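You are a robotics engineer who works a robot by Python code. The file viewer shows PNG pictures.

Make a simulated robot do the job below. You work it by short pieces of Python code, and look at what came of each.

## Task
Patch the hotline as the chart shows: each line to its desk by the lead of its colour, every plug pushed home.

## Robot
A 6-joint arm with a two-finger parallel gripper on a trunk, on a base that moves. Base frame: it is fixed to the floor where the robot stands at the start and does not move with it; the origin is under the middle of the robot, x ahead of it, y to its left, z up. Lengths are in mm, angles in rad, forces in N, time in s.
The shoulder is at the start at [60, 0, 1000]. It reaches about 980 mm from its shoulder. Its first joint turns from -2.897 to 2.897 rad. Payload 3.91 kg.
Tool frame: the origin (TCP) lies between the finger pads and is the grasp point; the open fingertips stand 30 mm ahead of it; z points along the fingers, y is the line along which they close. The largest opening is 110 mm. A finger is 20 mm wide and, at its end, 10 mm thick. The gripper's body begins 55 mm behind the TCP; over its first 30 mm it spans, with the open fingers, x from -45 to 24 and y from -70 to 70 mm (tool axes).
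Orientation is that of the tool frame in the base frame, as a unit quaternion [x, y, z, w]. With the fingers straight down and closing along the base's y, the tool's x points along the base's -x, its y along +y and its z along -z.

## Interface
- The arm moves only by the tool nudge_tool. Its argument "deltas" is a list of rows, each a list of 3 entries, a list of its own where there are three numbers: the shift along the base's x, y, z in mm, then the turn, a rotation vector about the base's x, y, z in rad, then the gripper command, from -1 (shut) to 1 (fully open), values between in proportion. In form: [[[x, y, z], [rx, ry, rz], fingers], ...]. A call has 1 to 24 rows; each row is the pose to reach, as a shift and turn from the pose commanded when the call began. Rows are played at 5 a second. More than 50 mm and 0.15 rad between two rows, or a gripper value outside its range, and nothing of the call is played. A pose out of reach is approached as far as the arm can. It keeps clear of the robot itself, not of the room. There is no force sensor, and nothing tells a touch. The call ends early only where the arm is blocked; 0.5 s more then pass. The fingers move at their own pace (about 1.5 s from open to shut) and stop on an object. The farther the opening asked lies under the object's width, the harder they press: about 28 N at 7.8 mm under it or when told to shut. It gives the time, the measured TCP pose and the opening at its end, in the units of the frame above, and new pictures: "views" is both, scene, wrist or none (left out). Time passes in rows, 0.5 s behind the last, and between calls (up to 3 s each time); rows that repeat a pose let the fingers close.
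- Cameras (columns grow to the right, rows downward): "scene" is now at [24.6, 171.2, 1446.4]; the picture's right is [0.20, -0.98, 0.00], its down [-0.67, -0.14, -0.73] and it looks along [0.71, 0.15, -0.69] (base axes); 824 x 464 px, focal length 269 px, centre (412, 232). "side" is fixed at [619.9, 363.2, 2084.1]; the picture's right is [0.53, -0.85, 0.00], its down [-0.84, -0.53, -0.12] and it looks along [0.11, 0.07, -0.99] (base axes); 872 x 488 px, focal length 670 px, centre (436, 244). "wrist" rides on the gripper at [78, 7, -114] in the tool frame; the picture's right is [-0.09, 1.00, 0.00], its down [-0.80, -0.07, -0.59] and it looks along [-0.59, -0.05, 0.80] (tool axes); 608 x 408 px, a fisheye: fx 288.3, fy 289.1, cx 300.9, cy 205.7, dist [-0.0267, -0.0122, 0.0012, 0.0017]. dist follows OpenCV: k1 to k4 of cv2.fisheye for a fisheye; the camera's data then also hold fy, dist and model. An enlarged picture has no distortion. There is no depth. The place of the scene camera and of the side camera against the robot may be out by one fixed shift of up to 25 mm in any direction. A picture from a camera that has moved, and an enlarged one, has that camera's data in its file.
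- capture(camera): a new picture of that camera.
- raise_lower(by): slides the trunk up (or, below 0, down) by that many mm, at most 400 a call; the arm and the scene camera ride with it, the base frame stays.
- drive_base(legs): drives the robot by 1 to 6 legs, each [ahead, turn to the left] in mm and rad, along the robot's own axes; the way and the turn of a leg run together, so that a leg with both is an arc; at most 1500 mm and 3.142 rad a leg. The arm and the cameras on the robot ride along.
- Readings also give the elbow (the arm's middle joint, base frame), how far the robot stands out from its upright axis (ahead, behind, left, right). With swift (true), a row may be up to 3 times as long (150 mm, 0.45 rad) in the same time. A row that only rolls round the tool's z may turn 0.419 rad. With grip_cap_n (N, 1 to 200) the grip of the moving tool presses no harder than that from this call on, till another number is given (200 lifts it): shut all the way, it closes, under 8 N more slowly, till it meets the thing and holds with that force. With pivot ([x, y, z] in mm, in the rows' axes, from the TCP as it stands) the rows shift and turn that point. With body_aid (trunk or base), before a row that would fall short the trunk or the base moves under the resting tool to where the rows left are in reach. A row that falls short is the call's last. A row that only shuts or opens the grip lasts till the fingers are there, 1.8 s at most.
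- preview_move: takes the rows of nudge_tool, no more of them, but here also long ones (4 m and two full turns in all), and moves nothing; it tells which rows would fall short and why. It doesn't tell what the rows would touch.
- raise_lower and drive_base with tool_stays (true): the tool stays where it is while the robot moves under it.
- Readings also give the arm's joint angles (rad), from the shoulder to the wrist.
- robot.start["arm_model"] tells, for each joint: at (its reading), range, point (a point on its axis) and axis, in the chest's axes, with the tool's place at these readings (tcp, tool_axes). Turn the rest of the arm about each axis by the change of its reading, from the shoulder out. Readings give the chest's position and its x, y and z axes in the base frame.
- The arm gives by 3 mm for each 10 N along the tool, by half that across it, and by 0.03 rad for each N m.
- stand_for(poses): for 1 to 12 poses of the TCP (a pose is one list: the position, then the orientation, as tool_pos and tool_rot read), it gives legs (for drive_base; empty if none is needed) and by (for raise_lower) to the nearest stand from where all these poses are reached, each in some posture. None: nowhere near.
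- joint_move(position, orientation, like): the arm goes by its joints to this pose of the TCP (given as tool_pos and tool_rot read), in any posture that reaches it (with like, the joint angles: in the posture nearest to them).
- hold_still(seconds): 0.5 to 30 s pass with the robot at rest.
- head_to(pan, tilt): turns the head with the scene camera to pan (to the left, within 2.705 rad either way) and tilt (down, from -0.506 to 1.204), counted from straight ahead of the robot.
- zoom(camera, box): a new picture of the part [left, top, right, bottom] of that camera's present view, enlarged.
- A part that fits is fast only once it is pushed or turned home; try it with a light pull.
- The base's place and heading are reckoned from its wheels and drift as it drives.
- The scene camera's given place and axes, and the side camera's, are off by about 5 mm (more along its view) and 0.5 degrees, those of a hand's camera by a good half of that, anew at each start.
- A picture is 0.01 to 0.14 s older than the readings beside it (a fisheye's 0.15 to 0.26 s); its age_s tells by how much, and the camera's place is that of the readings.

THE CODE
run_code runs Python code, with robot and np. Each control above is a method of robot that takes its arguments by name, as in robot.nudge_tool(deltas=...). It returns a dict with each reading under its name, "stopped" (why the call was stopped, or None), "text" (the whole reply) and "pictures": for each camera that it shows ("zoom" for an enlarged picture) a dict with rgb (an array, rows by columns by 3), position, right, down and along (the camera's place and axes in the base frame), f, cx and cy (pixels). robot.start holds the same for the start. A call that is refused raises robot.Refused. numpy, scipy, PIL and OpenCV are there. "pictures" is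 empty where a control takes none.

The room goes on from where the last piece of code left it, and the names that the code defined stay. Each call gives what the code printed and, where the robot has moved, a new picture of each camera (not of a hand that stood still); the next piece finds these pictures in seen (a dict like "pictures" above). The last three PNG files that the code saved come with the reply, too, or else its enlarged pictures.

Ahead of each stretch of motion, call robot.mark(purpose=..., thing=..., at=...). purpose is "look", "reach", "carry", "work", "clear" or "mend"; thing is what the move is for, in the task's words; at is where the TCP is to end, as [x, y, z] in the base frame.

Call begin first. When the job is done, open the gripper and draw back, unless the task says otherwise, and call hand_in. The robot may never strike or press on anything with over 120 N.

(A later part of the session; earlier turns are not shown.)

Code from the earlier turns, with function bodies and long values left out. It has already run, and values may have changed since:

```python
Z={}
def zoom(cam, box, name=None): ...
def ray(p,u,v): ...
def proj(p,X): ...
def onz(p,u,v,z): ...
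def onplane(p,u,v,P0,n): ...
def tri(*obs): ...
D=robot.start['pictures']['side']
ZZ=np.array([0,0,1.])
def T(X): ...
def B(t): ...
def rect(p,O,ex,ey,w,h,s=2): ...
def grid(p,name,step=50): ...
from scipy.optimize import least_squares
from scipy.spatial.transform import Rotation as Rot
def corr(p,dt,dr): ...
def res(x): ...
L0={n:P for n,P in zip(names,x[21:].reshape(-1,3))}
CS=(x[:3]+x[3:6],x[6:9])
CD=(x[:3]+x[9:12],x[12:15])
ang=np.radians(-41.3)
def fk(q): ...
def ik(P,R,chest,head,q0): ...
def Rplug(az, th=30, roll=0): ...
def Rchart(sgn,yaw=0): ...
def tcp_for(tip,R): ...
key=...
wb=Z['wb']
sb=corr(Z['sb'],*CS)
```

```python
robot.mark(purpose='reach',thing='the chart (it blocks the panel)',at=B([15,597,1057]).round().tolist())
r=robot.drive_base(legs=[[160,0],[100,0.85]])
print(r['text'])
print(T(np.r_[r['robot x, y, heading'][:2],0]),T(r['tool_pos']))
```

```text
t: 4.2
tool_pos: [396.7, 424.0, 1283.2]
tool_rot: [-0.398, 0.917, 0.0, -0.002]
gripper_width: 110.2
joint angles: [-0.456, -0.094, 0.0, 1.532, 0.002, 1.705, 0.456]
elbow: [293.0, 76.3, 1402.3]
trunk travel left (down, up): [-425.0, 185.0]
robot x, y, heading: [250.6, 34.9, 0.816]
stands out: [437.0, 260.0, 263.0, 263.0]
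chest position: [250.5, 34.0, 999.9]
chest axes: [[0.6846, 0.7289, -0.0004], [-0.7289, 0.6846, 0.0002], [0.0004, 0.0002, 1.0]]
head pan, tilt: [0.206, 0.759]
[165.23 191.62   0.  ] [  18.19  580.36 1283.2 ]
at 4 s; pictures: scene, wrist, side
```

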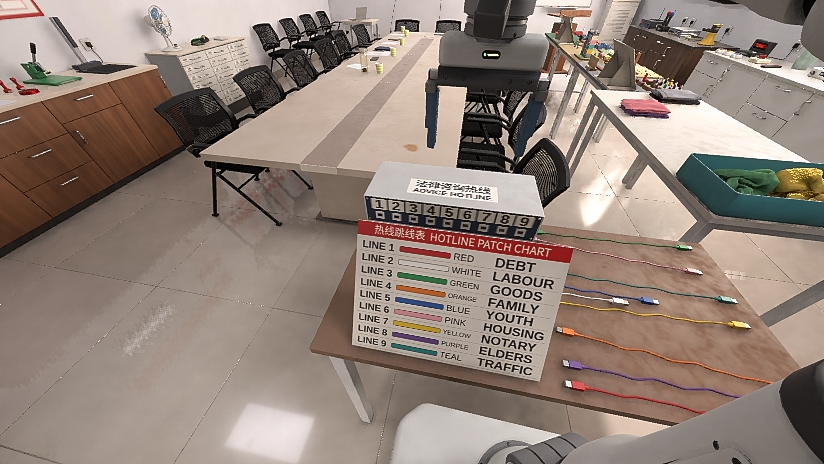

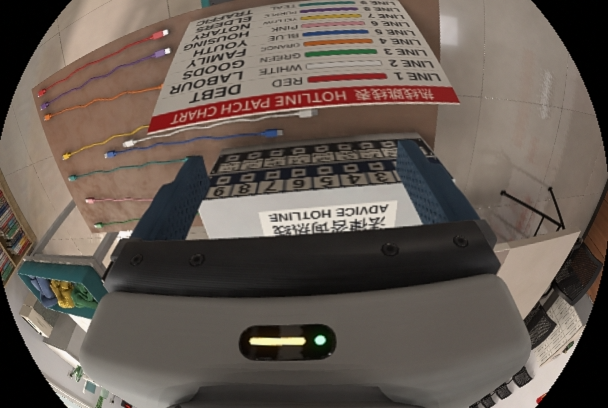

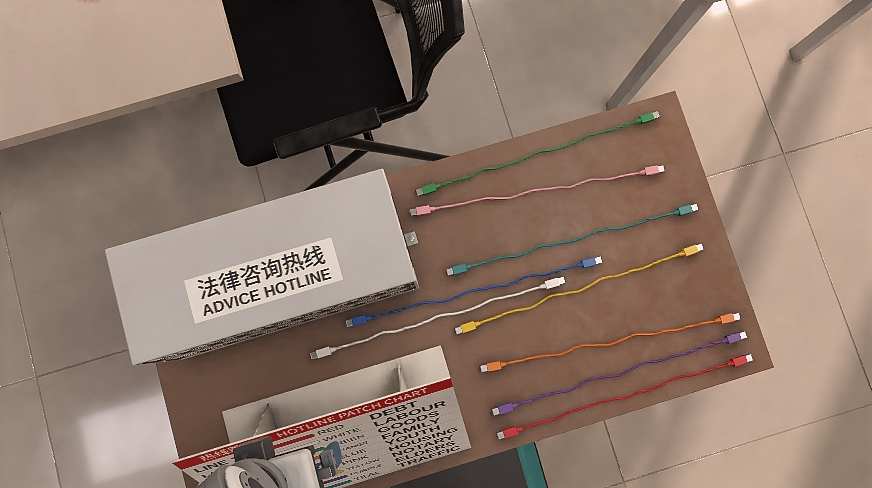

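```python
r1=r
p=zoom('wrist',[200,110,450,230],'w1panel')
p=zoom('wrist',[30,10,230,240],'w1leads')
p=zoom('wrist',[270,0,480,170],'w1left')
```

```text
at 4 s; pictures: 023_zoom.png, 024_zoom.png, 025_zoom.png
```

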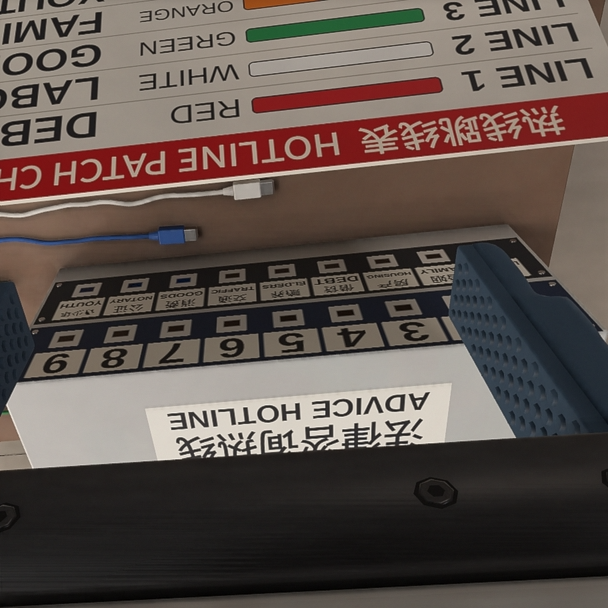

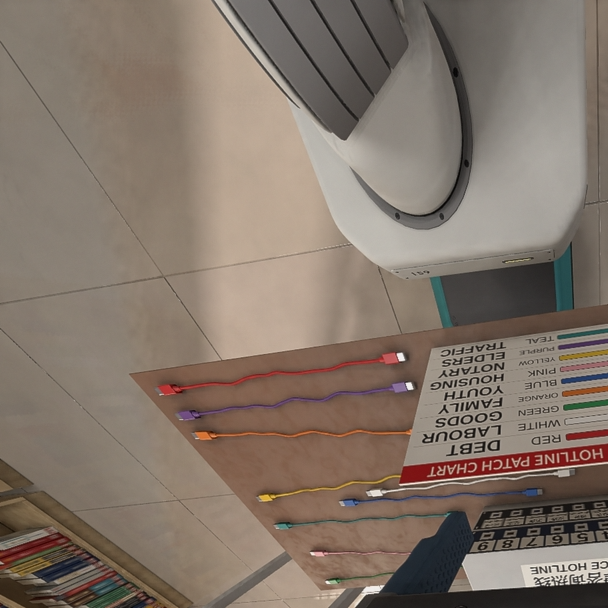

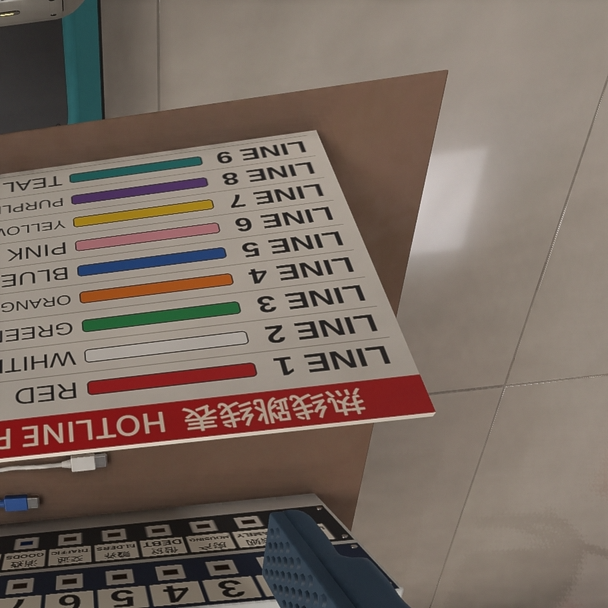

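```python
obs1=[('cTL','w1left',435,413),('cBL','w1left',316,130),('tFL','w1left',448,70),('cBR','w1leads',432,348),('cTR','w1leads',399,486),('tFR','w1leads',129,373),('red','w1leads',389,357),('purple','w1leads',398,386)]
for n,z,u,v in obs1:
    P=onz(Z[z],u,v,L0[n][2]);print(n,T(P),T(P)-T(L0[n]))
p=zoom('scene',[340,150,590,390],'s1')
s1=corr(p,Rot.from_euler('z',.816).apply(CS[0]),Rot.from_euler('z',.816).apply(CS[1]))
for n in L0: print(n,proj(s1,L0[n]))
```

```text
cTL [-184.89  604.9  1070.93] [9.44 0.36 0.  ]
cBL [-188.07  455.66  815.3 ] [3.95 1.96 0.  ]
tFL [-286.19  432.71  805.49] [4.52 2.1  0.  ]
cBR [226.56 448.55 810.76] [ 2.62 -6.88  0.  ]
cTR [ 230.44  600.72 1068.95] [ 6.52 -3.86  0.  ]
tFR [805.72 414.19 800.49] [  0.17 -20.4    0.  ]
red [307.61 451.26 810.82] [  6.44 -10.77   0.  ]
purple [311.57 494.09 812.68] [  6.72 -11.03   0.  ]
red [626.04 448.39]
purple [620.35 408.15]
orange [605.16 345.09]
cBR [553.47 441.69]
cTL [200.   134.26]
cTR [614.76 184.41]
cBL [192.55 377.08]
bFL [209.71  87.74]
bBL [245.74  20.43]
bFR [558.27 125.79]
tFL [108.99 385.37]
tFR [1192.16  583.11]
tBR [855.87 174.18]
at 4 s; pictures: 026_zoom.png
```

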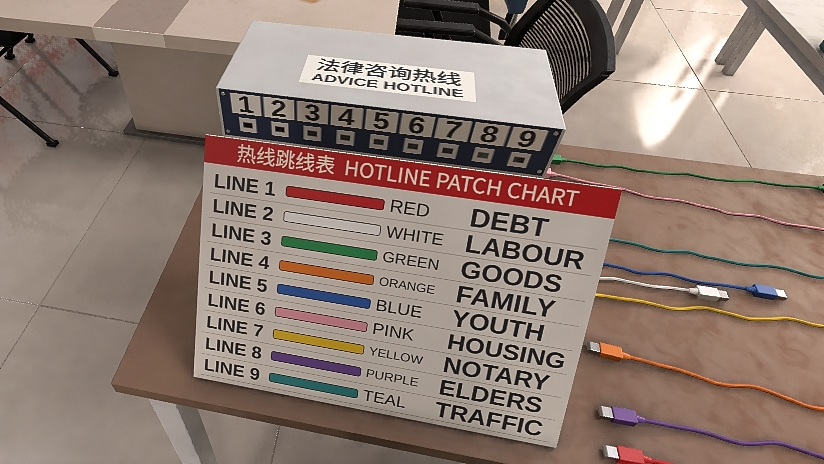

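```python
cT=[onz(Z['w1left'],435,413,1070),onz(Z['w1leads'],399,486,1070)]
ang=np.radians(-42.2)
U=np.array([np.cos(ang),np.sin(ang),0]);V=np.array([-np.sin(ang),np.cos(ang),0])
print(T(cT[0]),T(cT[1]))
from scipy.spatial.transform import Slerp
class St: pass
st=St()
def sync(r):
    st.P=np.array(r['tool_pos'],float);st.R=Rot.from_quat(r['tool_rot']).as_matrix();st.r=r
sync(r1);st.w=110
def path(wps,vmax=45,wmax=0.135,blend=0.0,ease=True):
    # wps: list of (P,R,width); smooth path from the commanded pose
    Ps=[st.P]+[np.array(w[0],float) for w in wps];Rs=[st.R]+[w[1] for w in wps];Ws=[st.w]+[w[2] for w in wps]
    c=[max(np.linalg.norm(Ps[i+1]-Ps[i])/(wps[i][3] if len(wps[i])>3 else vmax),Rot.from_matrix(Rs[i+1]@Rs[i].T).magnitude()/wmax,1e-3) for i in range(len(wps))]
    s=np.r_[0,np.cumsum(c)];sl=Slerp(s,Rot.from_matrix(np.array(Rs)))
    Ps=np.array(Ps)
    pos=lambda t:np.array([np.interp(t,s,Ps[:,k]) for k in range(3)])
    L=s[-1]
    n=int(np.ceil(L+(1.0 if ease and L>1.5 else 0)))
    wts=np.ones(n)
    if ease and n>2: wts[0]=.6;wts[-1]=.4
    ts=np.cumsum(wts)/wts.sum()*L
    out=[]
    for t in ts:
        t=min(t,L);b=min(blend,t,L-t)
        P=np.mean([pos(t+b*k) for k in np.linspace(-1,1,9)],0) if b>0 else pos(t)
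        out.append((P,sl(t).as_matrix(),np.interp(t,s,Ws)))
    return out
def rows_of(seq):
    return [[(P-st.P).tolist(),Rot.from_matrix(R@st.R.T).as_rotvec().tolist(),float(np.clip(w/55-1,-1,1))] for P,R,w in seq]
def play(seq,views=None,**kw):
    i=0
    while i<len(seq):
        n=min(24,len(seq)-i)
        while n>1 and max(Rot.from_matrix(R@st.R.T).magnitude() for _,R,_ in seq[i:i+n])>3.1: n-=1
        ch=seq[i:i+n];i+=n
        r=robot.nudge_tool(deltas=rows_of(ch),**kw)
        st.P,st.R,st.w=ch[-1];st.r=r
        e=np.array(r['tool_pos'])-st.P;er=Rot.from_matrix(Rot.from_quat(r['tool_rot']).as_matrix()@st.R.T).as_rotvec()
        print('t',r['t'],'tcp',T(r['tool_pos']),'err',T(e),'mrad',T(er*1000).round(),'w',r['gripper_width'],'q',r['joint angles'],'trunk',r['chest position'][2],'STOP' if r['stopped'] else '',r['stopped'] or '')
        if r['stopped']:
            print(r['text']);raise RuntimeError('stopped')
    return r
def go(wps,vmax=45,wmax=0.135,blend=0.0,**kw): return play(path(wps,vmax,wmax,blend),**kw)
def prev(seq):
    idx=np.unique(np.linspace(0,len(seq)-1,min(24,len(seq))).round().astype(int))
    print(robot.preview_move(deltas=rows_of([seq[i] for i in idx]))['text'])
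ctop=(cT[0]+cT[1])/2
Rc=Rchart(-1)
pre=ctop-Rc[:,2]*65
seq=path([(pre,Rc,45)])
prev(seq)
robot.mark(purpose='reach',thing='the chart (it blocks the panel)',at=(ctop+Rc[:,2]*15).round().tolist())
r=play(seq)
```

```text
[-194.92  602.2  1070.  ] [ 220.28  603.94 1070.  ]
every row is in reach
t 8.0 tcp [  14.02  635.55 1127.4 ] err [ 1.34 -0.02  1.11] mrad [ 2. -5. -6.] w 44.9 q [-0.318, 0.267, 0.0, 1.599, 0.152, 1.777, 1.869] trunk 999.8
at 8 s; pictures: scene, wrist, side
```

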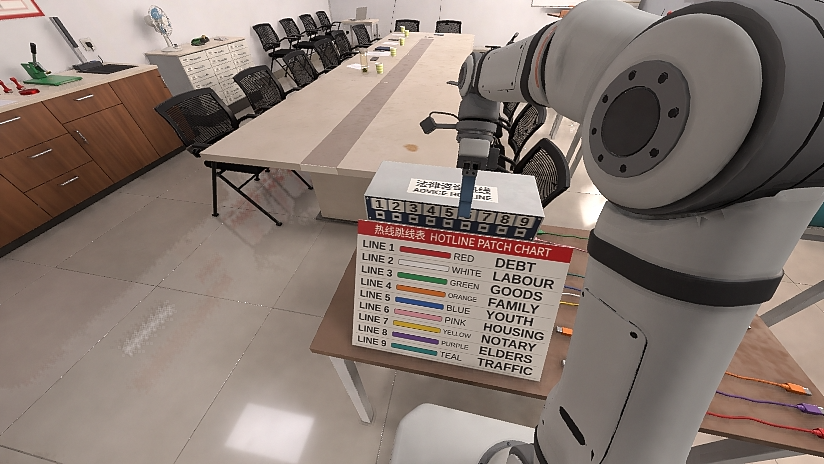

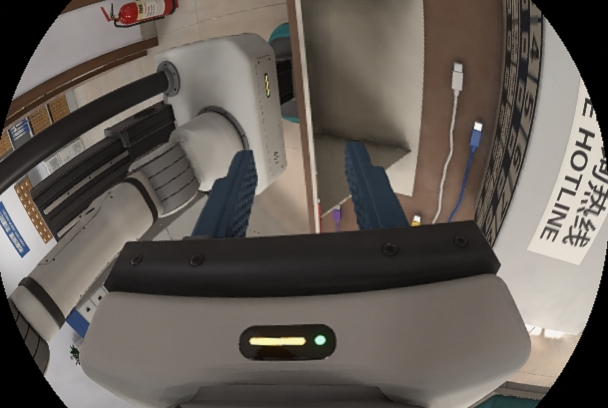

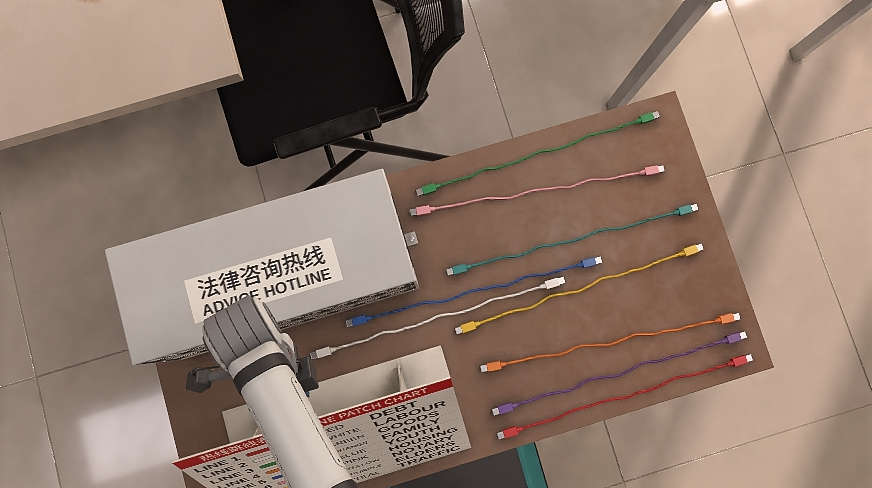

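```python
WP=[]
def wz(box,name=None):
    p=zoom('wrist',box,name);p['tp']=np.array(st.r['tool_pos']);p['tR']=Rot.from_quat(st.r['tool_rot']).as_matrix();return p
p=wz([220,60,400,240],'w2edge')
for t in (-60,-20,0,40): print(t,proj(p,ctop+U*t))
Rm=p['tR']
for y in(-22.5,22.5):
    for x_ in(-10,10): print('tip',x_,y,proj(p,p['tp']+Rm@[x_,y,30]))
print('cam in tool',Rm.T@(p['position']-p['tp']))
p=wz([400,30,600,290],'w2box')
```

```text
-60 [246.15  -1.32]
-20 [266.8  214.59]
0 [275.22 302.56]
40 [289.28 449.51]
tip -10 -22.5 [167.41 436.84]
tip 10 -22.5 [150.69 347.12]
tip -10 22.5 [390.5  420.86]
tip 10 22.5 [390.35 328.57]
cam in tool [  79.15    6.53 -114.94]
at 8 s; pictures: 030_zoom.png, 031_zoom.png
```

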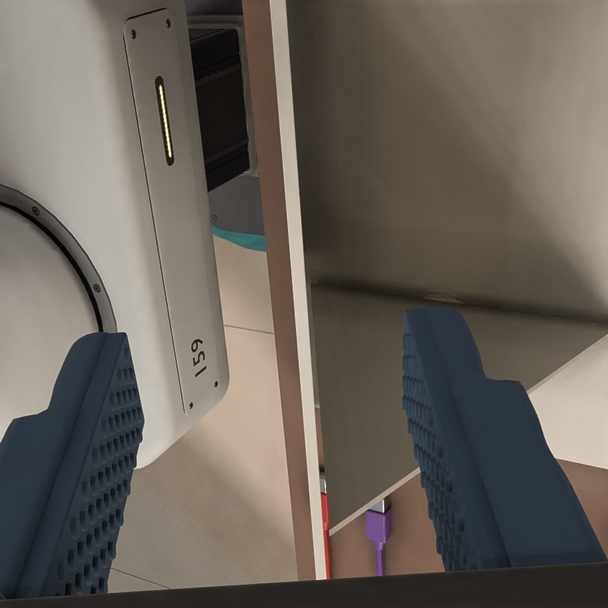

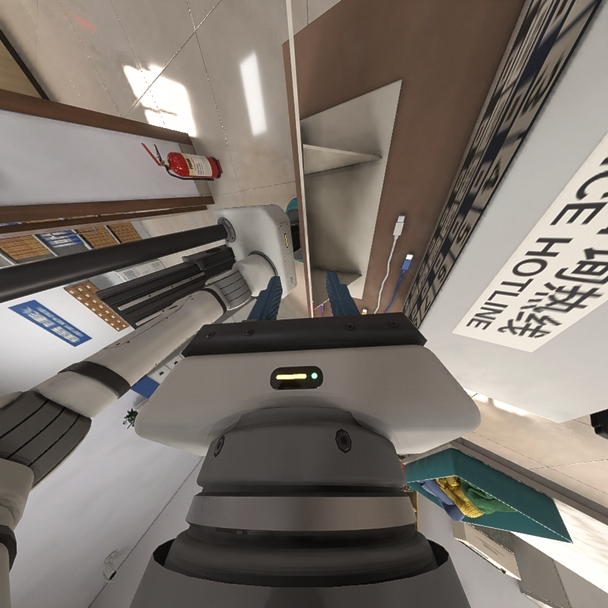

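```python
p=Z['w2edge'];print({a:b for a,b in p.items() if a!='rgb'})
offs=[]
for u,v in [(278,0),(301,300),(322,570)]:
    X=onplane(p,u,v,ctop,Rc[:,2]);offs.append(Rc.T@(X-ctop))
print(np.array(offs))
dy=np.mean(offs,0)[1]+0.8
chart_grip=ctop+Rc[:,1]*dy+Rc[:,2]*18
print(T(chart_grip))
go([(ctop+Rc[:,1]*dy-Rc[:,2]*35,Rc,36),(chart_grip,Rc,24,25)],vmax=30)
r=play([(chart_grip,Rc,0)])
robot.mark(purpose='carry',thing='the chart, aside onto the top of the box',at=B([-20,835,1272]).round().tolist())
r=go([(chart_grip+ZZ*12,Rc,0)],vmax=5)
```

```text
{'position': array([ 421.1,  561.6, 1223.4]), 'right': array([ 0.65,  0.58, -0.5 ]), 'down': array([ 0.75, -0.37,  0.55]), 'along': array([ 0.14, -0.73, -0.67]), 'f': 843.9, 'cx': 270.5, 'cy': 498.7, 'age_s': 0.22, 'tp': array([ 437.3,  461.4, 1127.4]), 'tR': array([[-0.74,  0.59, -0.33],
       [ 0.68,  0.64, -0.37],
       [-0.01, -0.5 , -0.87]])}
[[ 59.26   5.86   0.  ]
 [  0.09   5.88   0.  ]
 [-81.53   6.     0.  ]]
[  12.68  599.88 1051.06]
t 9.9 tcp [  12.48  599.59 1050.  ] err [-0.2  -0.29 -1.06] mrad [-3. -3. -6.] w 23.3 q [-0.342, 0.246, 0.0, 1.845, 0.159, 1.553, 1.857] trunk 999.8  
t 10.6 tcp [  12.39  599.38 1049.7 ] err [-0.28 -0.5  -1.36] mrad [ 0. -3. -2.] w 2.7 q [-0.342, 0.244, 0.0, 1.847, 0.159, 1.552, 1.854] trunk 999.9  
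t 11.9 tcp [  13.35  600.12 1063.4 ] err [0.67 0.23 0.34] mrad [ 8. -2. -1.] w 2.7 q [-0.342, 0.229, 0.0, 1.829, 0.157, 1.578, 1.859] trunk 999.8
at 12 s; pictures: scene, wrist, side
```

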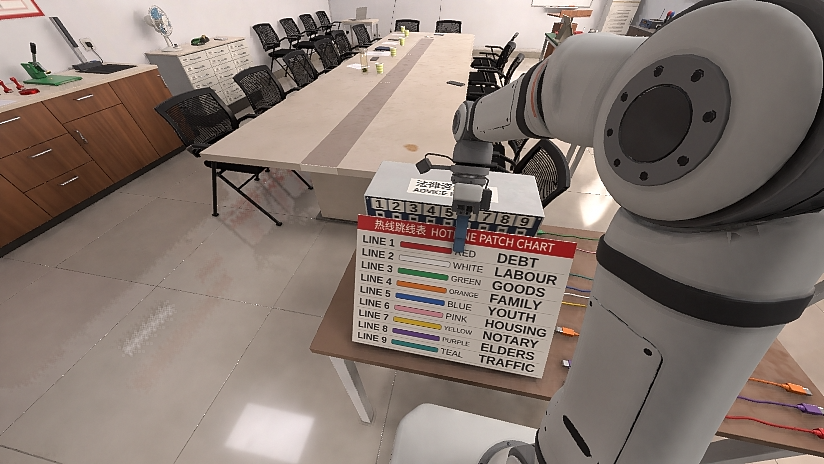

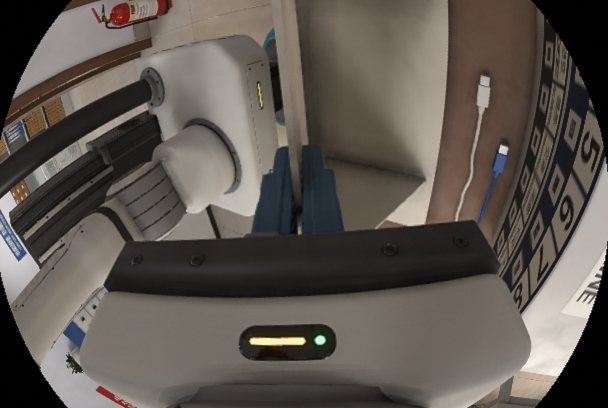

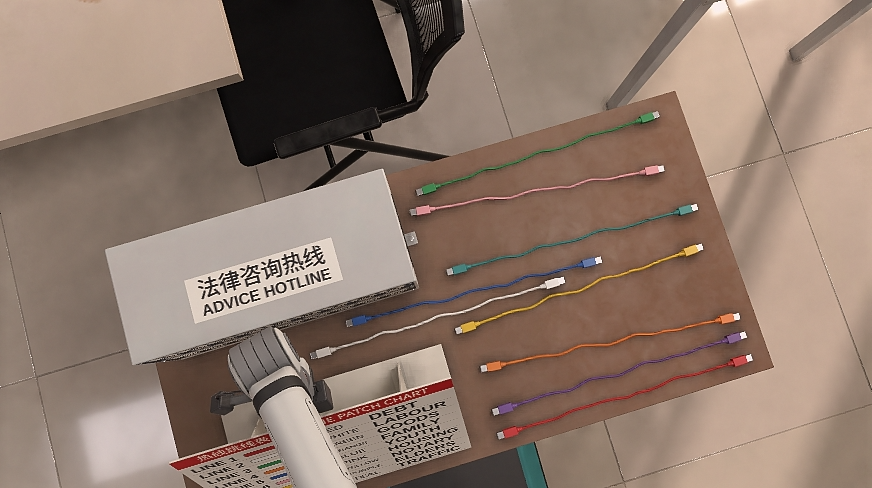

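```python
r=robot.raise_lower(by=175);print(r['text'])
st.P=st.P+ZZ*(r['chest position'][2]-st.r['chest position'][2]);st.r=r
print(T(st.P),T(r['tool_pos']))
seq=path([(B([12,620,1294]),Rchart(-1,0),0),(B([0,730,1296]),Rchart(-1,30),0),(B([-12,790,1296]),Rchart(-1,105),0),(B([-18,820,1288]),Rchart(-1,180),0)],vmax=35,wmax=0.12,blend=1.0)
print(len(seq));prev(seq)
```

```text
t: 14.6
tool_pos: [413.1, 436.5, 1237.2]
tool_rot: [0.349, 0.9, -0.244, -0.092]
gripper_width: 2.7
joint angles: [-0.342, 0.236, 0.0, 1.824, 0.157, 1.587, 1.861]
elbow: [344.2, 197.8, 1553.3]
trunk travel left (down, up): [-600.0, 10.0]
robot x, y, heading: [250.6, 34.9, 0.816]
stands out: [569.0, 260.0, 263.0, 263.0]
chest position: [250.4, 34.9, 1174.1]
chest axes: [[0.6845, 0.729, -0.0004], [-0.729, 0.6845, -0.0003], [0.0001, 0.0005, 1.0]]
head pan, tilt: [0.206, 0.759]
[  12.68  599.88 1237.36] [  12.82  600.85 1237.2 ]
29
would fall short: row 24 (row 24: joint 5 at its end (1 is at the shoulder); short by 3.0 mm and 4.014 rad; another posture of the arm reaches the last pose; with body_aid the robot looks for a place from which the rows are in reach)
at 15 s; pictures: scene, wrist, side
```

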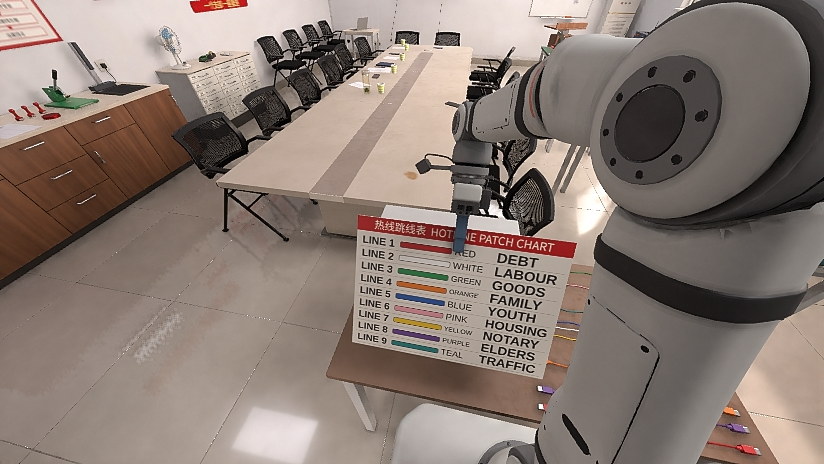

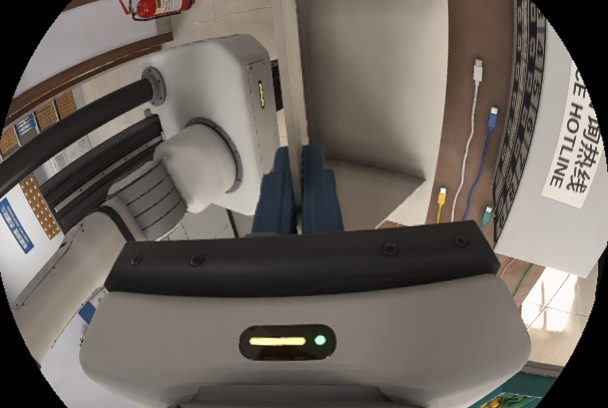

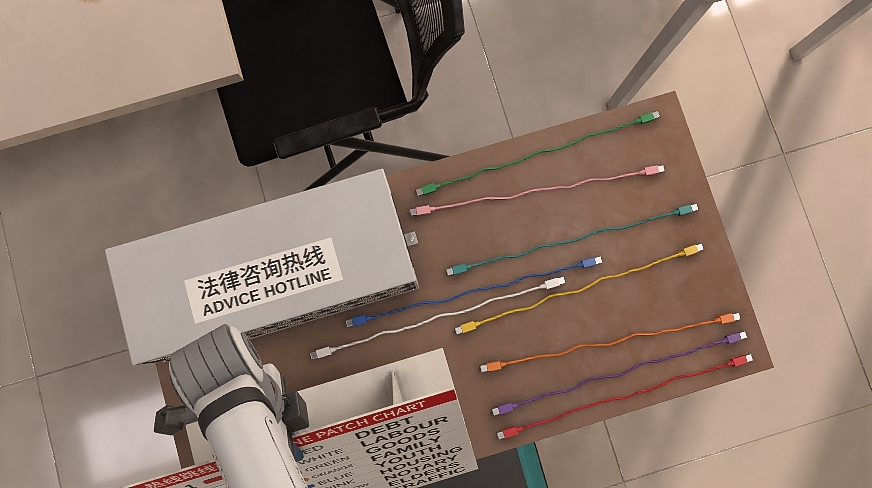

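```python
r=play(seq)
```

```text
t 20.5 tcp [ -14.27  806.84 1290.1 ] err [ 1.32 -1.1  -1.12] mrad [5. 3. 4.] w 2.7 q [-0.476, 0.297, 0.0, 1.585, -0.518, 1.005, -0.363] trunk 1174.2  
t 22.1 tcp [ -16.07  819.25 1287.7 ] err [ 1.93 -0.75 -0.3 ] mrad [ 1. -2. -6.] w 2.7 q [-0.391, 0.248, 0.0, 1.66, -0.276, 0.757, -1.035] trunk 1174.2
at 22 s; pictures: scene, wrist, side
```

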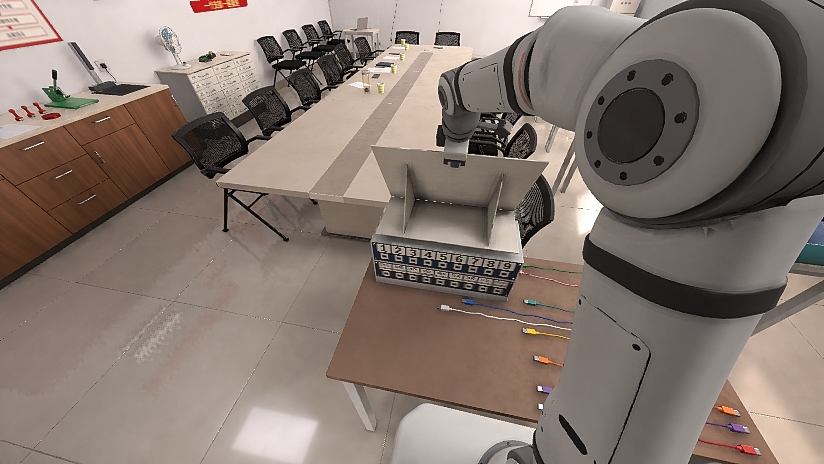

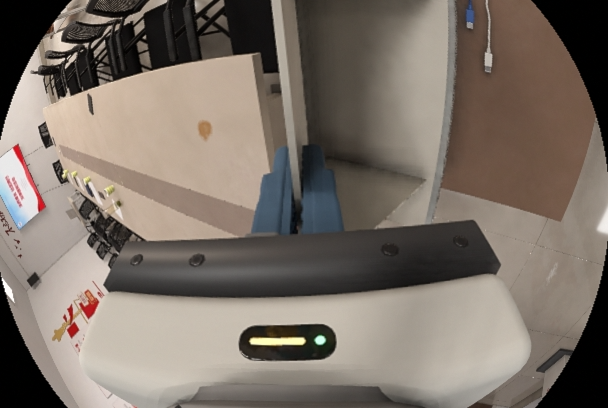

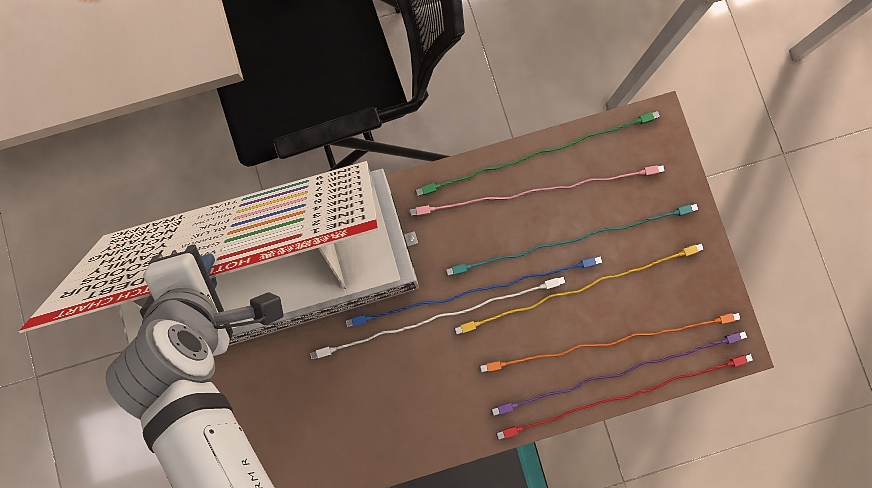

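```python
Rc2=Rchart(-1,180)
r=go([(B([-18,820,1268]),Rc2,0,12),(B([-18,820,1260]),Rc2,0,3)])
p=zoom('scene',[360,215,540,310],'s2panel')
p=wz([330,0,520,240],'w3')
```

```text
t 24.4 tcp [ -16.07  819.25 1260.7 ] err [ 1.93 -0.75  0.7 ] mrad [1. 0. 1.] w 2.7 q [-0.389, 0.267, 0.0, 1.712, -0.29, 0.688, -1.019] trunk 1174.2
at 24 s; pictures: scene, wrist, side, 043_zoom.png, 044_zoom.png
```

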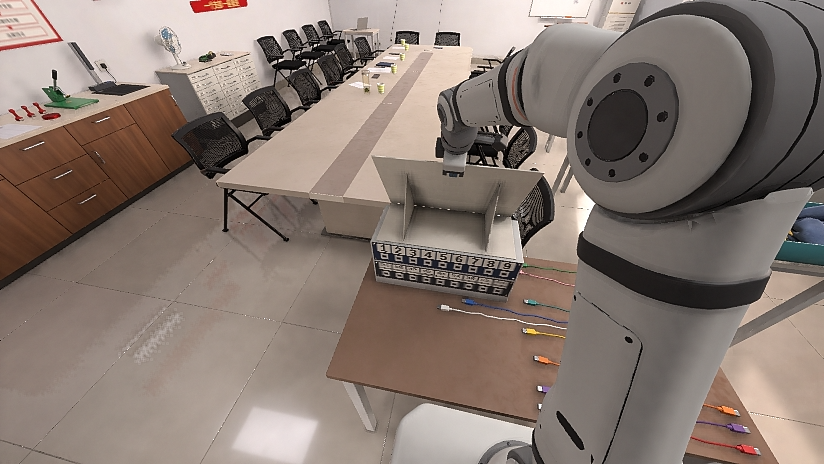

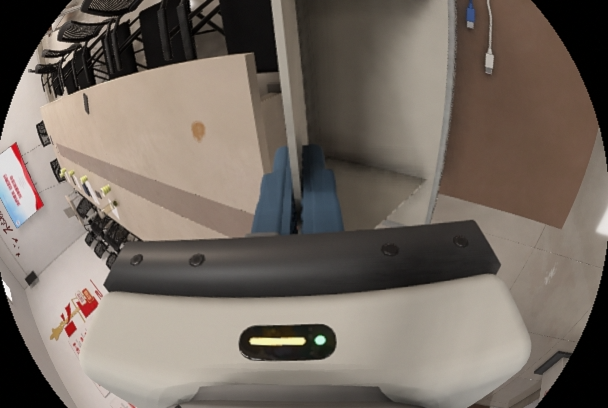

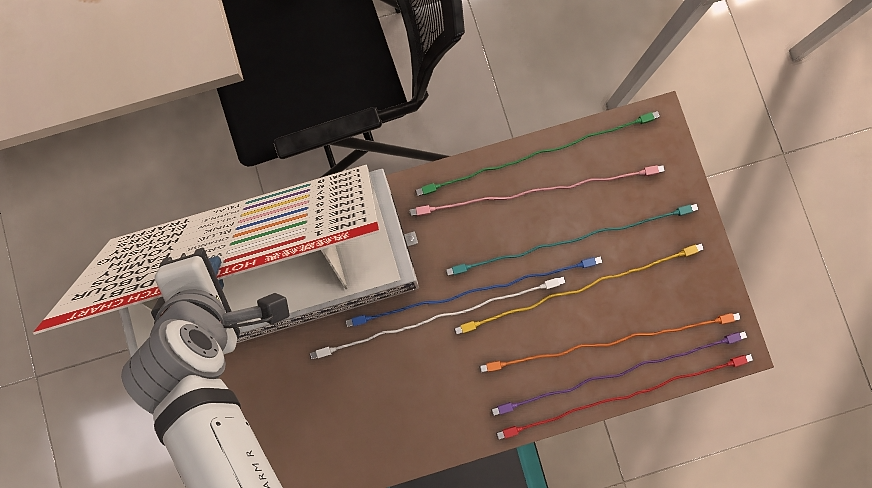

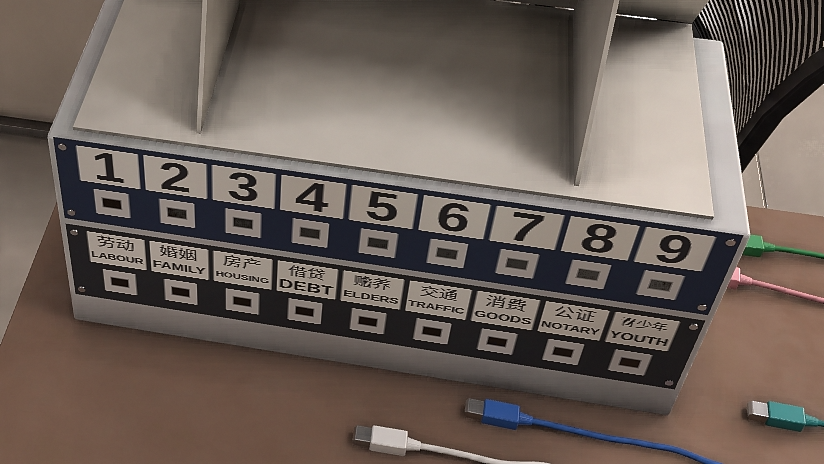

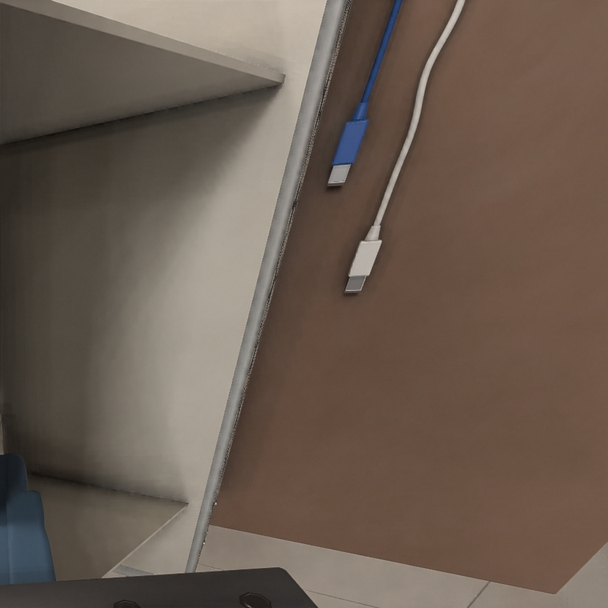

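```python
Rz=Rot.from_euler('z',.816)
s2=corr(Z['s2panel'],Rz.apply(CS[0]),Rz.apply(CS[1]))
for k,uv in {'TR':(748,236),'BR':(669,415),'TL':(49,138),'BL':(75,320),'U1':(112,204),'U9':(660,284),'L1':(120,282),'L9':(631,362)}.items(): print(k,T(onplane(s2,*uv,B([0,761,0]),V)))
p=wz([245,120,355,230],'w3tips')
```

```text
TR [ 210.28  761.   1009.11]
BR [210.65 761.   801.5 ]
TL [-246.92  761.   1009.35]
BL [-248.57  761.    801.16]
U1 [-207.11  761.    949.99]
U9 [170.02 761.   950.21]
L1 [-207.48  761.    860.28]
L9 [170.63 761.   859.46]
at 24 s; pictures: 046_zoom.png
```

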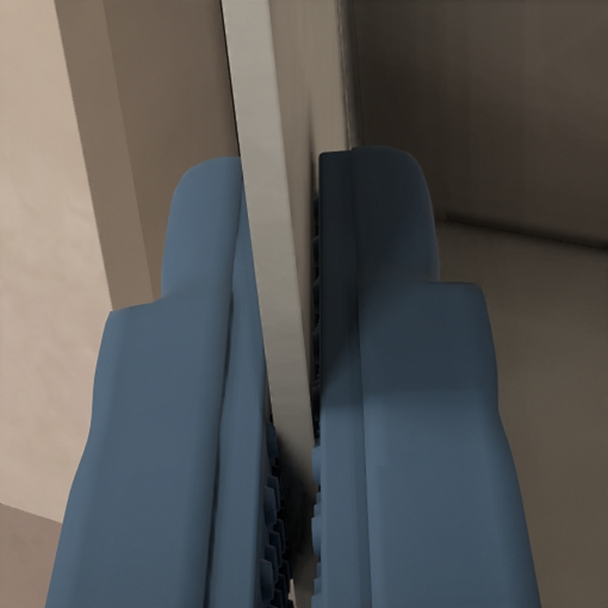

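```python
Z['D']=D
obsN={'cTL':[('w','w1left',435,413),('s','s1',206,135),('d','c',55,423)],
'cTR':[('w','w1leads',399,486),('s','s1',621,189),('d','c',748,213)],
'cBL':[('w','w1left',316,130),('s','s1',194,378)],
'cBR':[('w','w1leads',432,348),('s','s1',556,447),('d','c',800,388)],
'tFL':[('w','w1left',448,70),('s','s1',112,385),('w','w3',556,593)],
'tFR':[('w','w1leads',129,373),('d','D',774,367)],
'red':[('w','w1leads',389,357),('d','a',421,428)],
'purple':[('w','w1leads',398,386),('d','a',405,351),('s','s1',625,414)],
'orange':[('d','a',366,214),('s','s1',612,350)],
'whiteL':[('w','w1panel',247,189),('w','w3',365,258),('d','c',433,150),('s','s2panel',389,436)],
'blueL':[('w','w1panel',172,237),('w','w3',350,142),('d','e',488,352),('s','s2panel',502,409)],
'bFR':[('s','s1',565,128),('s','s2panel',748,233),('d','e',818,118)],
'bFL':[('s','s1',217,88),('s','s2panel',49,135),('d','D',133,364)],
'U3':[('w','w1panel',404,308),('s','s1',312,132),('s','s2panel',243,223)],
'U9':[('w','w1panel',62,338),('s','s1',519,160),('s','s2panel',660,284)],
'L2':[('w','w1panel',432,256),('s','s2panel',180,292)],
'L9':[('w','w1panel',88,289),('s','s2panel',631,362)],
'greenR':[('w','w1leads',333,581),('d','D',646,118)],'pinkR':[('w','w1leads',319,553),('d','D',652,170)],'yellowR':[('w','w1leads',266,497),('d','D',691,250)]}
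names=list(obsN)
X0=np.array([tri(*[(Z[z],u,v) for c,z,u,v in obsN[n]])[0] for n in names])
def wcorr(p,x):
    A=np.array([p['right'],p['down'],p['along']],float).T
    return corr(p,A@x[:3],A@x[3:6])
def res(x):
    r=[*((x[0:3]-Rz.apply(CS[0]))/5),*((x[3:6]-Rz.apply(CS[1]))/.005),*((x[6:9]-CD[0])/15),*(x[9:12]/.02),*(x[12:15]/2),*(x[15:18]/.004)]
    C={}
    for n,P in zip(names,x[18:].reshape(-1,3)):
        for c,z,u,v in obsN[n]:
            if z not in C: C[z]=wcorr(Z[z],x[12:18]) if c=='w' else corr(Z[z],x[0:3],x[3:6]) if c=='s' else corr(Z[z],x[6:9],x[9:12])
            r+=list((proj(C[z],P)-[u,v])/1.5)
    return np.array(r)
sol=least_squares(res,np.r_[np.zeros(18),X0.ravel()],x_scale='jac',loss='soft_l1')
x=sol.x;print(sol.cost);print('scene',x[:3],x[3:6]*1000,'side',x[6:9],x[9:12]*1000,'wrist',x[12:15],x[15:18]*1000)
L1_={n:P for n,P in zip(names,x[18:].reshape(-1,3))}
for n in names:print(n,T(L1_[n]))
CS1=(x[0:3],x[3:6]);CD1=(x[6:9],x[9:12]);CW=x[12:18].copy()
```

```text
8.103004216691573
scene [ -7.65  -4.67 -11.07] [-5.95  0.84 -1.84] side [  1.53  -3.58 -13.95] [ -5.02  -2.31 -16.82] wrist [-0.16  1.25  0.73] [-3.21 -0.73 -1.46]
cTL [-197.16  606.17 1065.49]
cTR [ 223.37  606.05 1066.64]
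cBL [-197.93  454.62  802.29]
cBR [224.07 454.22 806.55]
tFL [-294.36  429.99  798.26]
tFR [814.91 429.06 790.94]
red [301.83 461.44 811.38]
purple [305.94 504.3  810.23]
orange [307.61 583.57 810.  ]
whiteL [ 12.18 697.51 809.98]
blueL [ 91.4  735.06 811.8 ]
bFR [ 214.76  762.19 1010.05]
bFL [-243.25  762.78 1009.45]
U3 [-108.31  758.68  953.13]
U9 [174.02 757.38 953.72]
L2 [-156.66  762.89  855.07]
L9 [175.86 763.42 854.19]
greenR [733.67 952.18 806.59]
pinkR [712.16 851.59 803.81]
yellowR [733.31 683.13 802.86]
at 24 s; pictures: none, as the robot has not moved
```

```python
chart_box=B([-18,820,1257.5])
go([(chart_box,Rc2,0)],vmax=3)
robot.mark(purpose='clear',thing='the chart',at=(chart_box-Rc2[:,2]*72).round().tolist())
play([(chart_box,Rc2,30)])
a=corr(Z['a'],*CD1)
d=T(onz(a,324,224,808)-onz(a,400,209,808));az=np.degrees(np.arctan2(d[1],d[0]));print(az)
Ro=Rplug(az)
hov=B([307.6,583.6,805])-Ro[:,2]*(30+50)
go([(chart_box-Rc2[:,2]*72,Rc2,32)],vmax=30)
robot.mark(purpose='reach',thing='orange lead, first plug',at=hov.round().tolist())
seq=path([(st.P-V*70+U*40,Rc2,32),(hov+ZZ*324,Ro,32)],blend=1)
prev(seq)
play(seq)
```

```text
t 25.1 tcp [ -16.25  820.04 1259.8 ] err [1.75 0.04 2.3 ] mrad [3. 1. 2.] w 2.7 q [-0.387, 0.269, 0.0, 1.712, -0.286, 0.686, -1.023] trunk 1174.3  
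t 25.8 tcp [ -15.44  820.63 1259.4 ] err [2.56 0.63 1.9 ] mrad [3. 1. 2.] w 29.9 q [-0.387, 0.271, 0.0, 1.712, -0.288, 0.682, -1.021] trunk 1174.2  
174.34491859142287
t 27.4 tcp [ -17.04  785.03 1321.  ] err [0.96 1.03 1.15] mrad [3. 1. 2.] w 31.7 q [-0.415, 0.154, 0.0, 1.698, -0.267, 0.817, -1.037] trunk 1174.2  
every row is in reach
t 30.3 tcp [ 348.91  579.6  1201.2 ] err [ 1.5  -0.06  2.92] mrad [-2.  3. -5.] w 31.7 q [0.717, 0.166, 0.0, 2.028, 0.433, 1.307, -2.393] trunk 1174.2
at 30 s; pictures: scene, wrist, side
```

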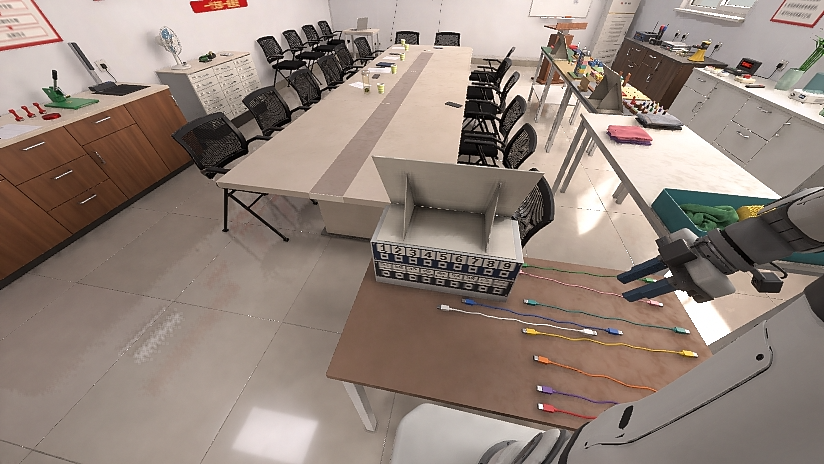

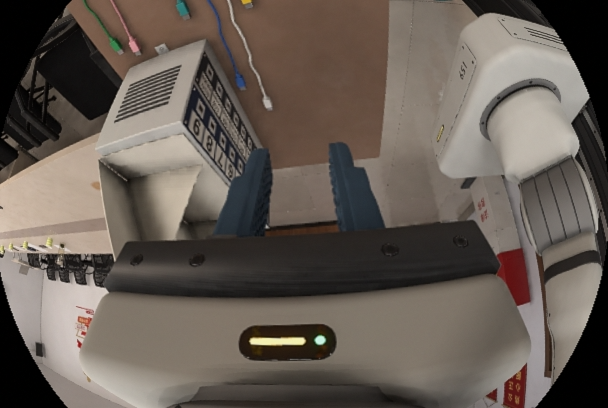

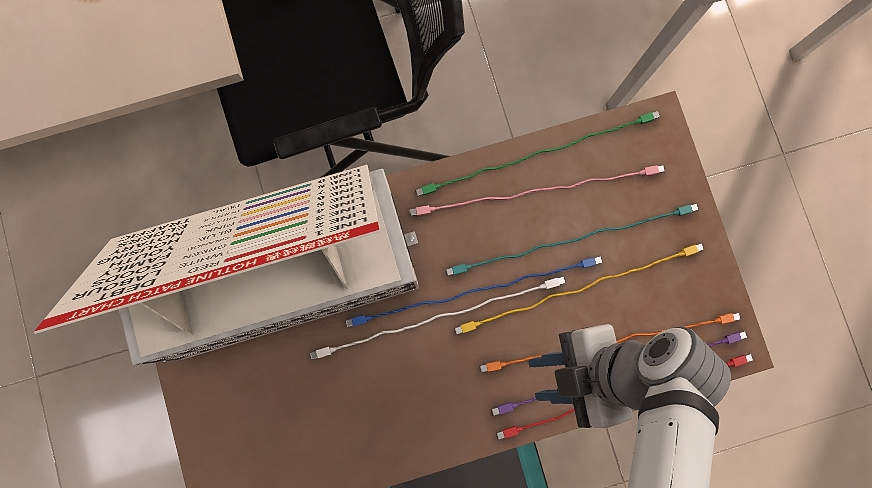

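```python
p=wz([140,0,290,150],'w4')
r=robot.raise_lower(by=-324)
st.P=st.P+ZZ*(r['chest position'][2]-st.r['chest position'][2]);st.r=r
print(r['text']);print(T(st.P),T(r['tool_pos']))
p=wz([230,20,380,170],'w5')
p=wz([70,60,280,270],'w5panel')
```

```text
t: 34.6
tool_pos: [647.1, 196.6, 876.6]
tool_rot: [0.882, -0.393, -0.238, -0.104]
gripper_width: 31.7
joint angles: [0.716, 0.166, 0.0, 2.026, 0.429, 1.307, -2.389]
elbow: [393.5, 87.1, 1240.5]
trunk travel left (down, up): [-276.0, 334.0]
robot x, y, heading: [250.6, 34.9, 0.816]
stands out: [445.0, 260.0, 263.0, 346.0]
chest position: [250.1, 33.9, 850.7]
chest axes: [[0.6846, 0.729, -0.0001], [-0.729, 0.6846, 0.0], [0.0, 0.0001, 1.0]]
head pan, tilt: [0.206, 0.759]
[347.41 579.66 874.78] [347.31 580.31 876.6 ]
at 35 s; pictures: scene, wrist, side, 053_zoom.png, 055_zoom.png, 056_zoom.png
```

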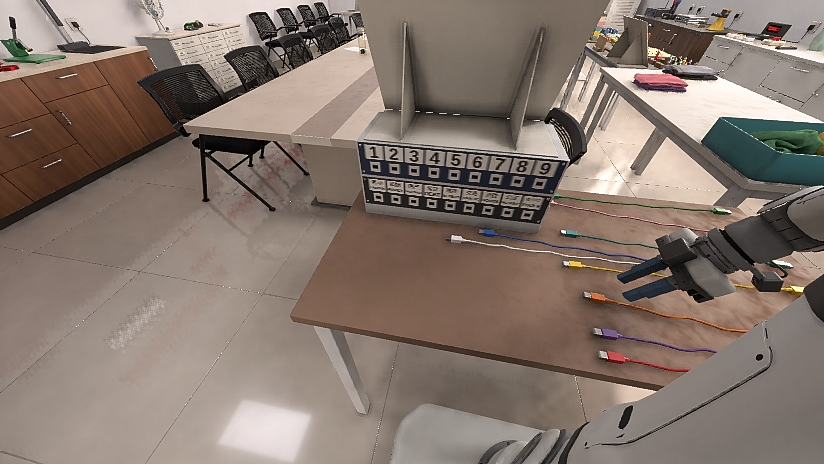

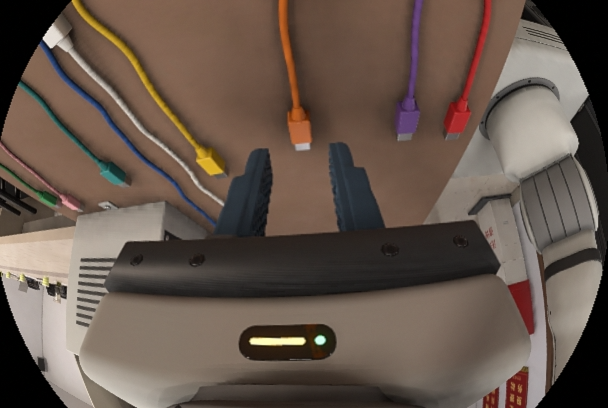

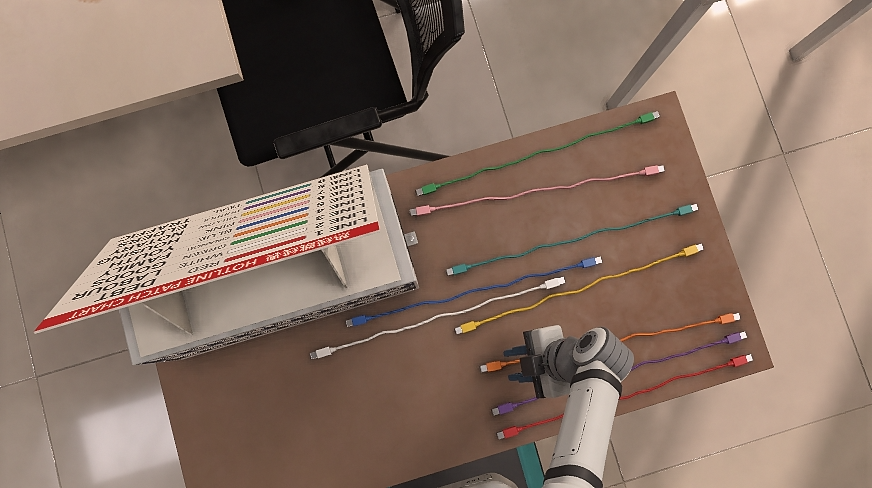

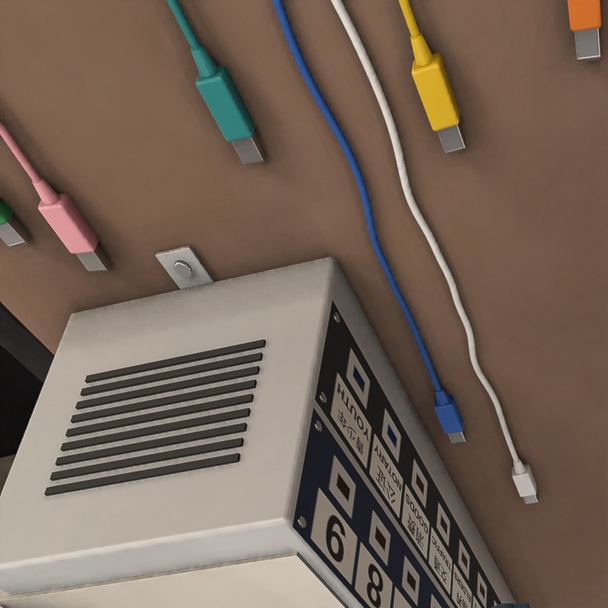

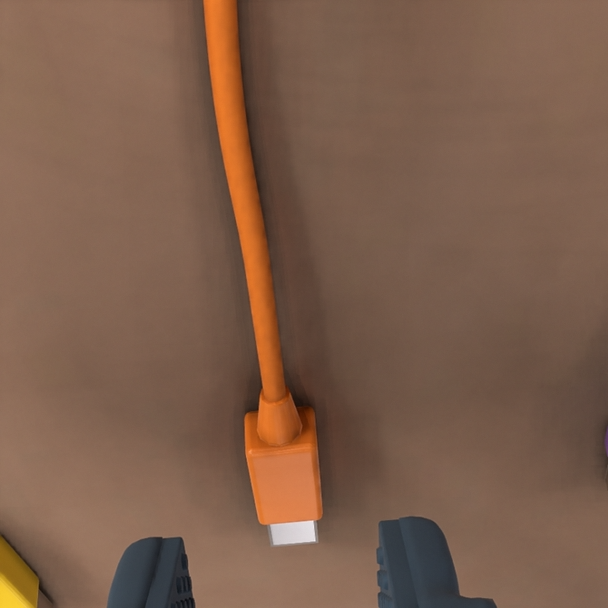

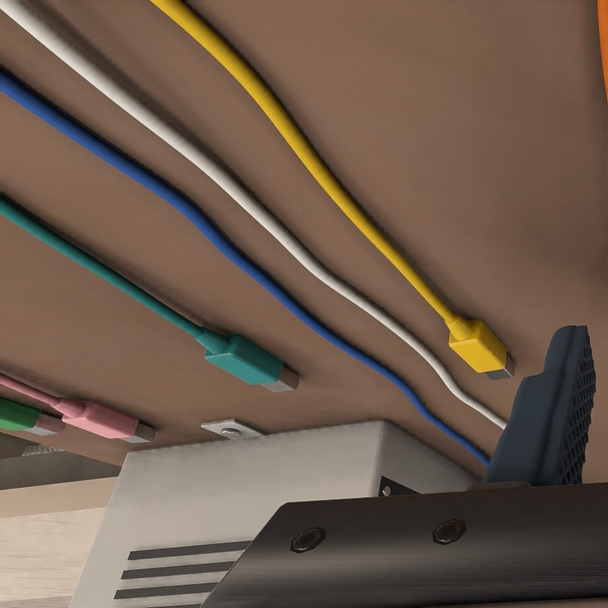

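```python
p=wz([270,98,330,158],'w5plug')
p=zoom('scene',[565,275,665,331],'s5plug')
p=zoom('side',[440,300,540,356],'d5yel')
```

```text
at 35 s; pictures: 058_zoom.png, 059_zoom.png, 060_zoom.png
```

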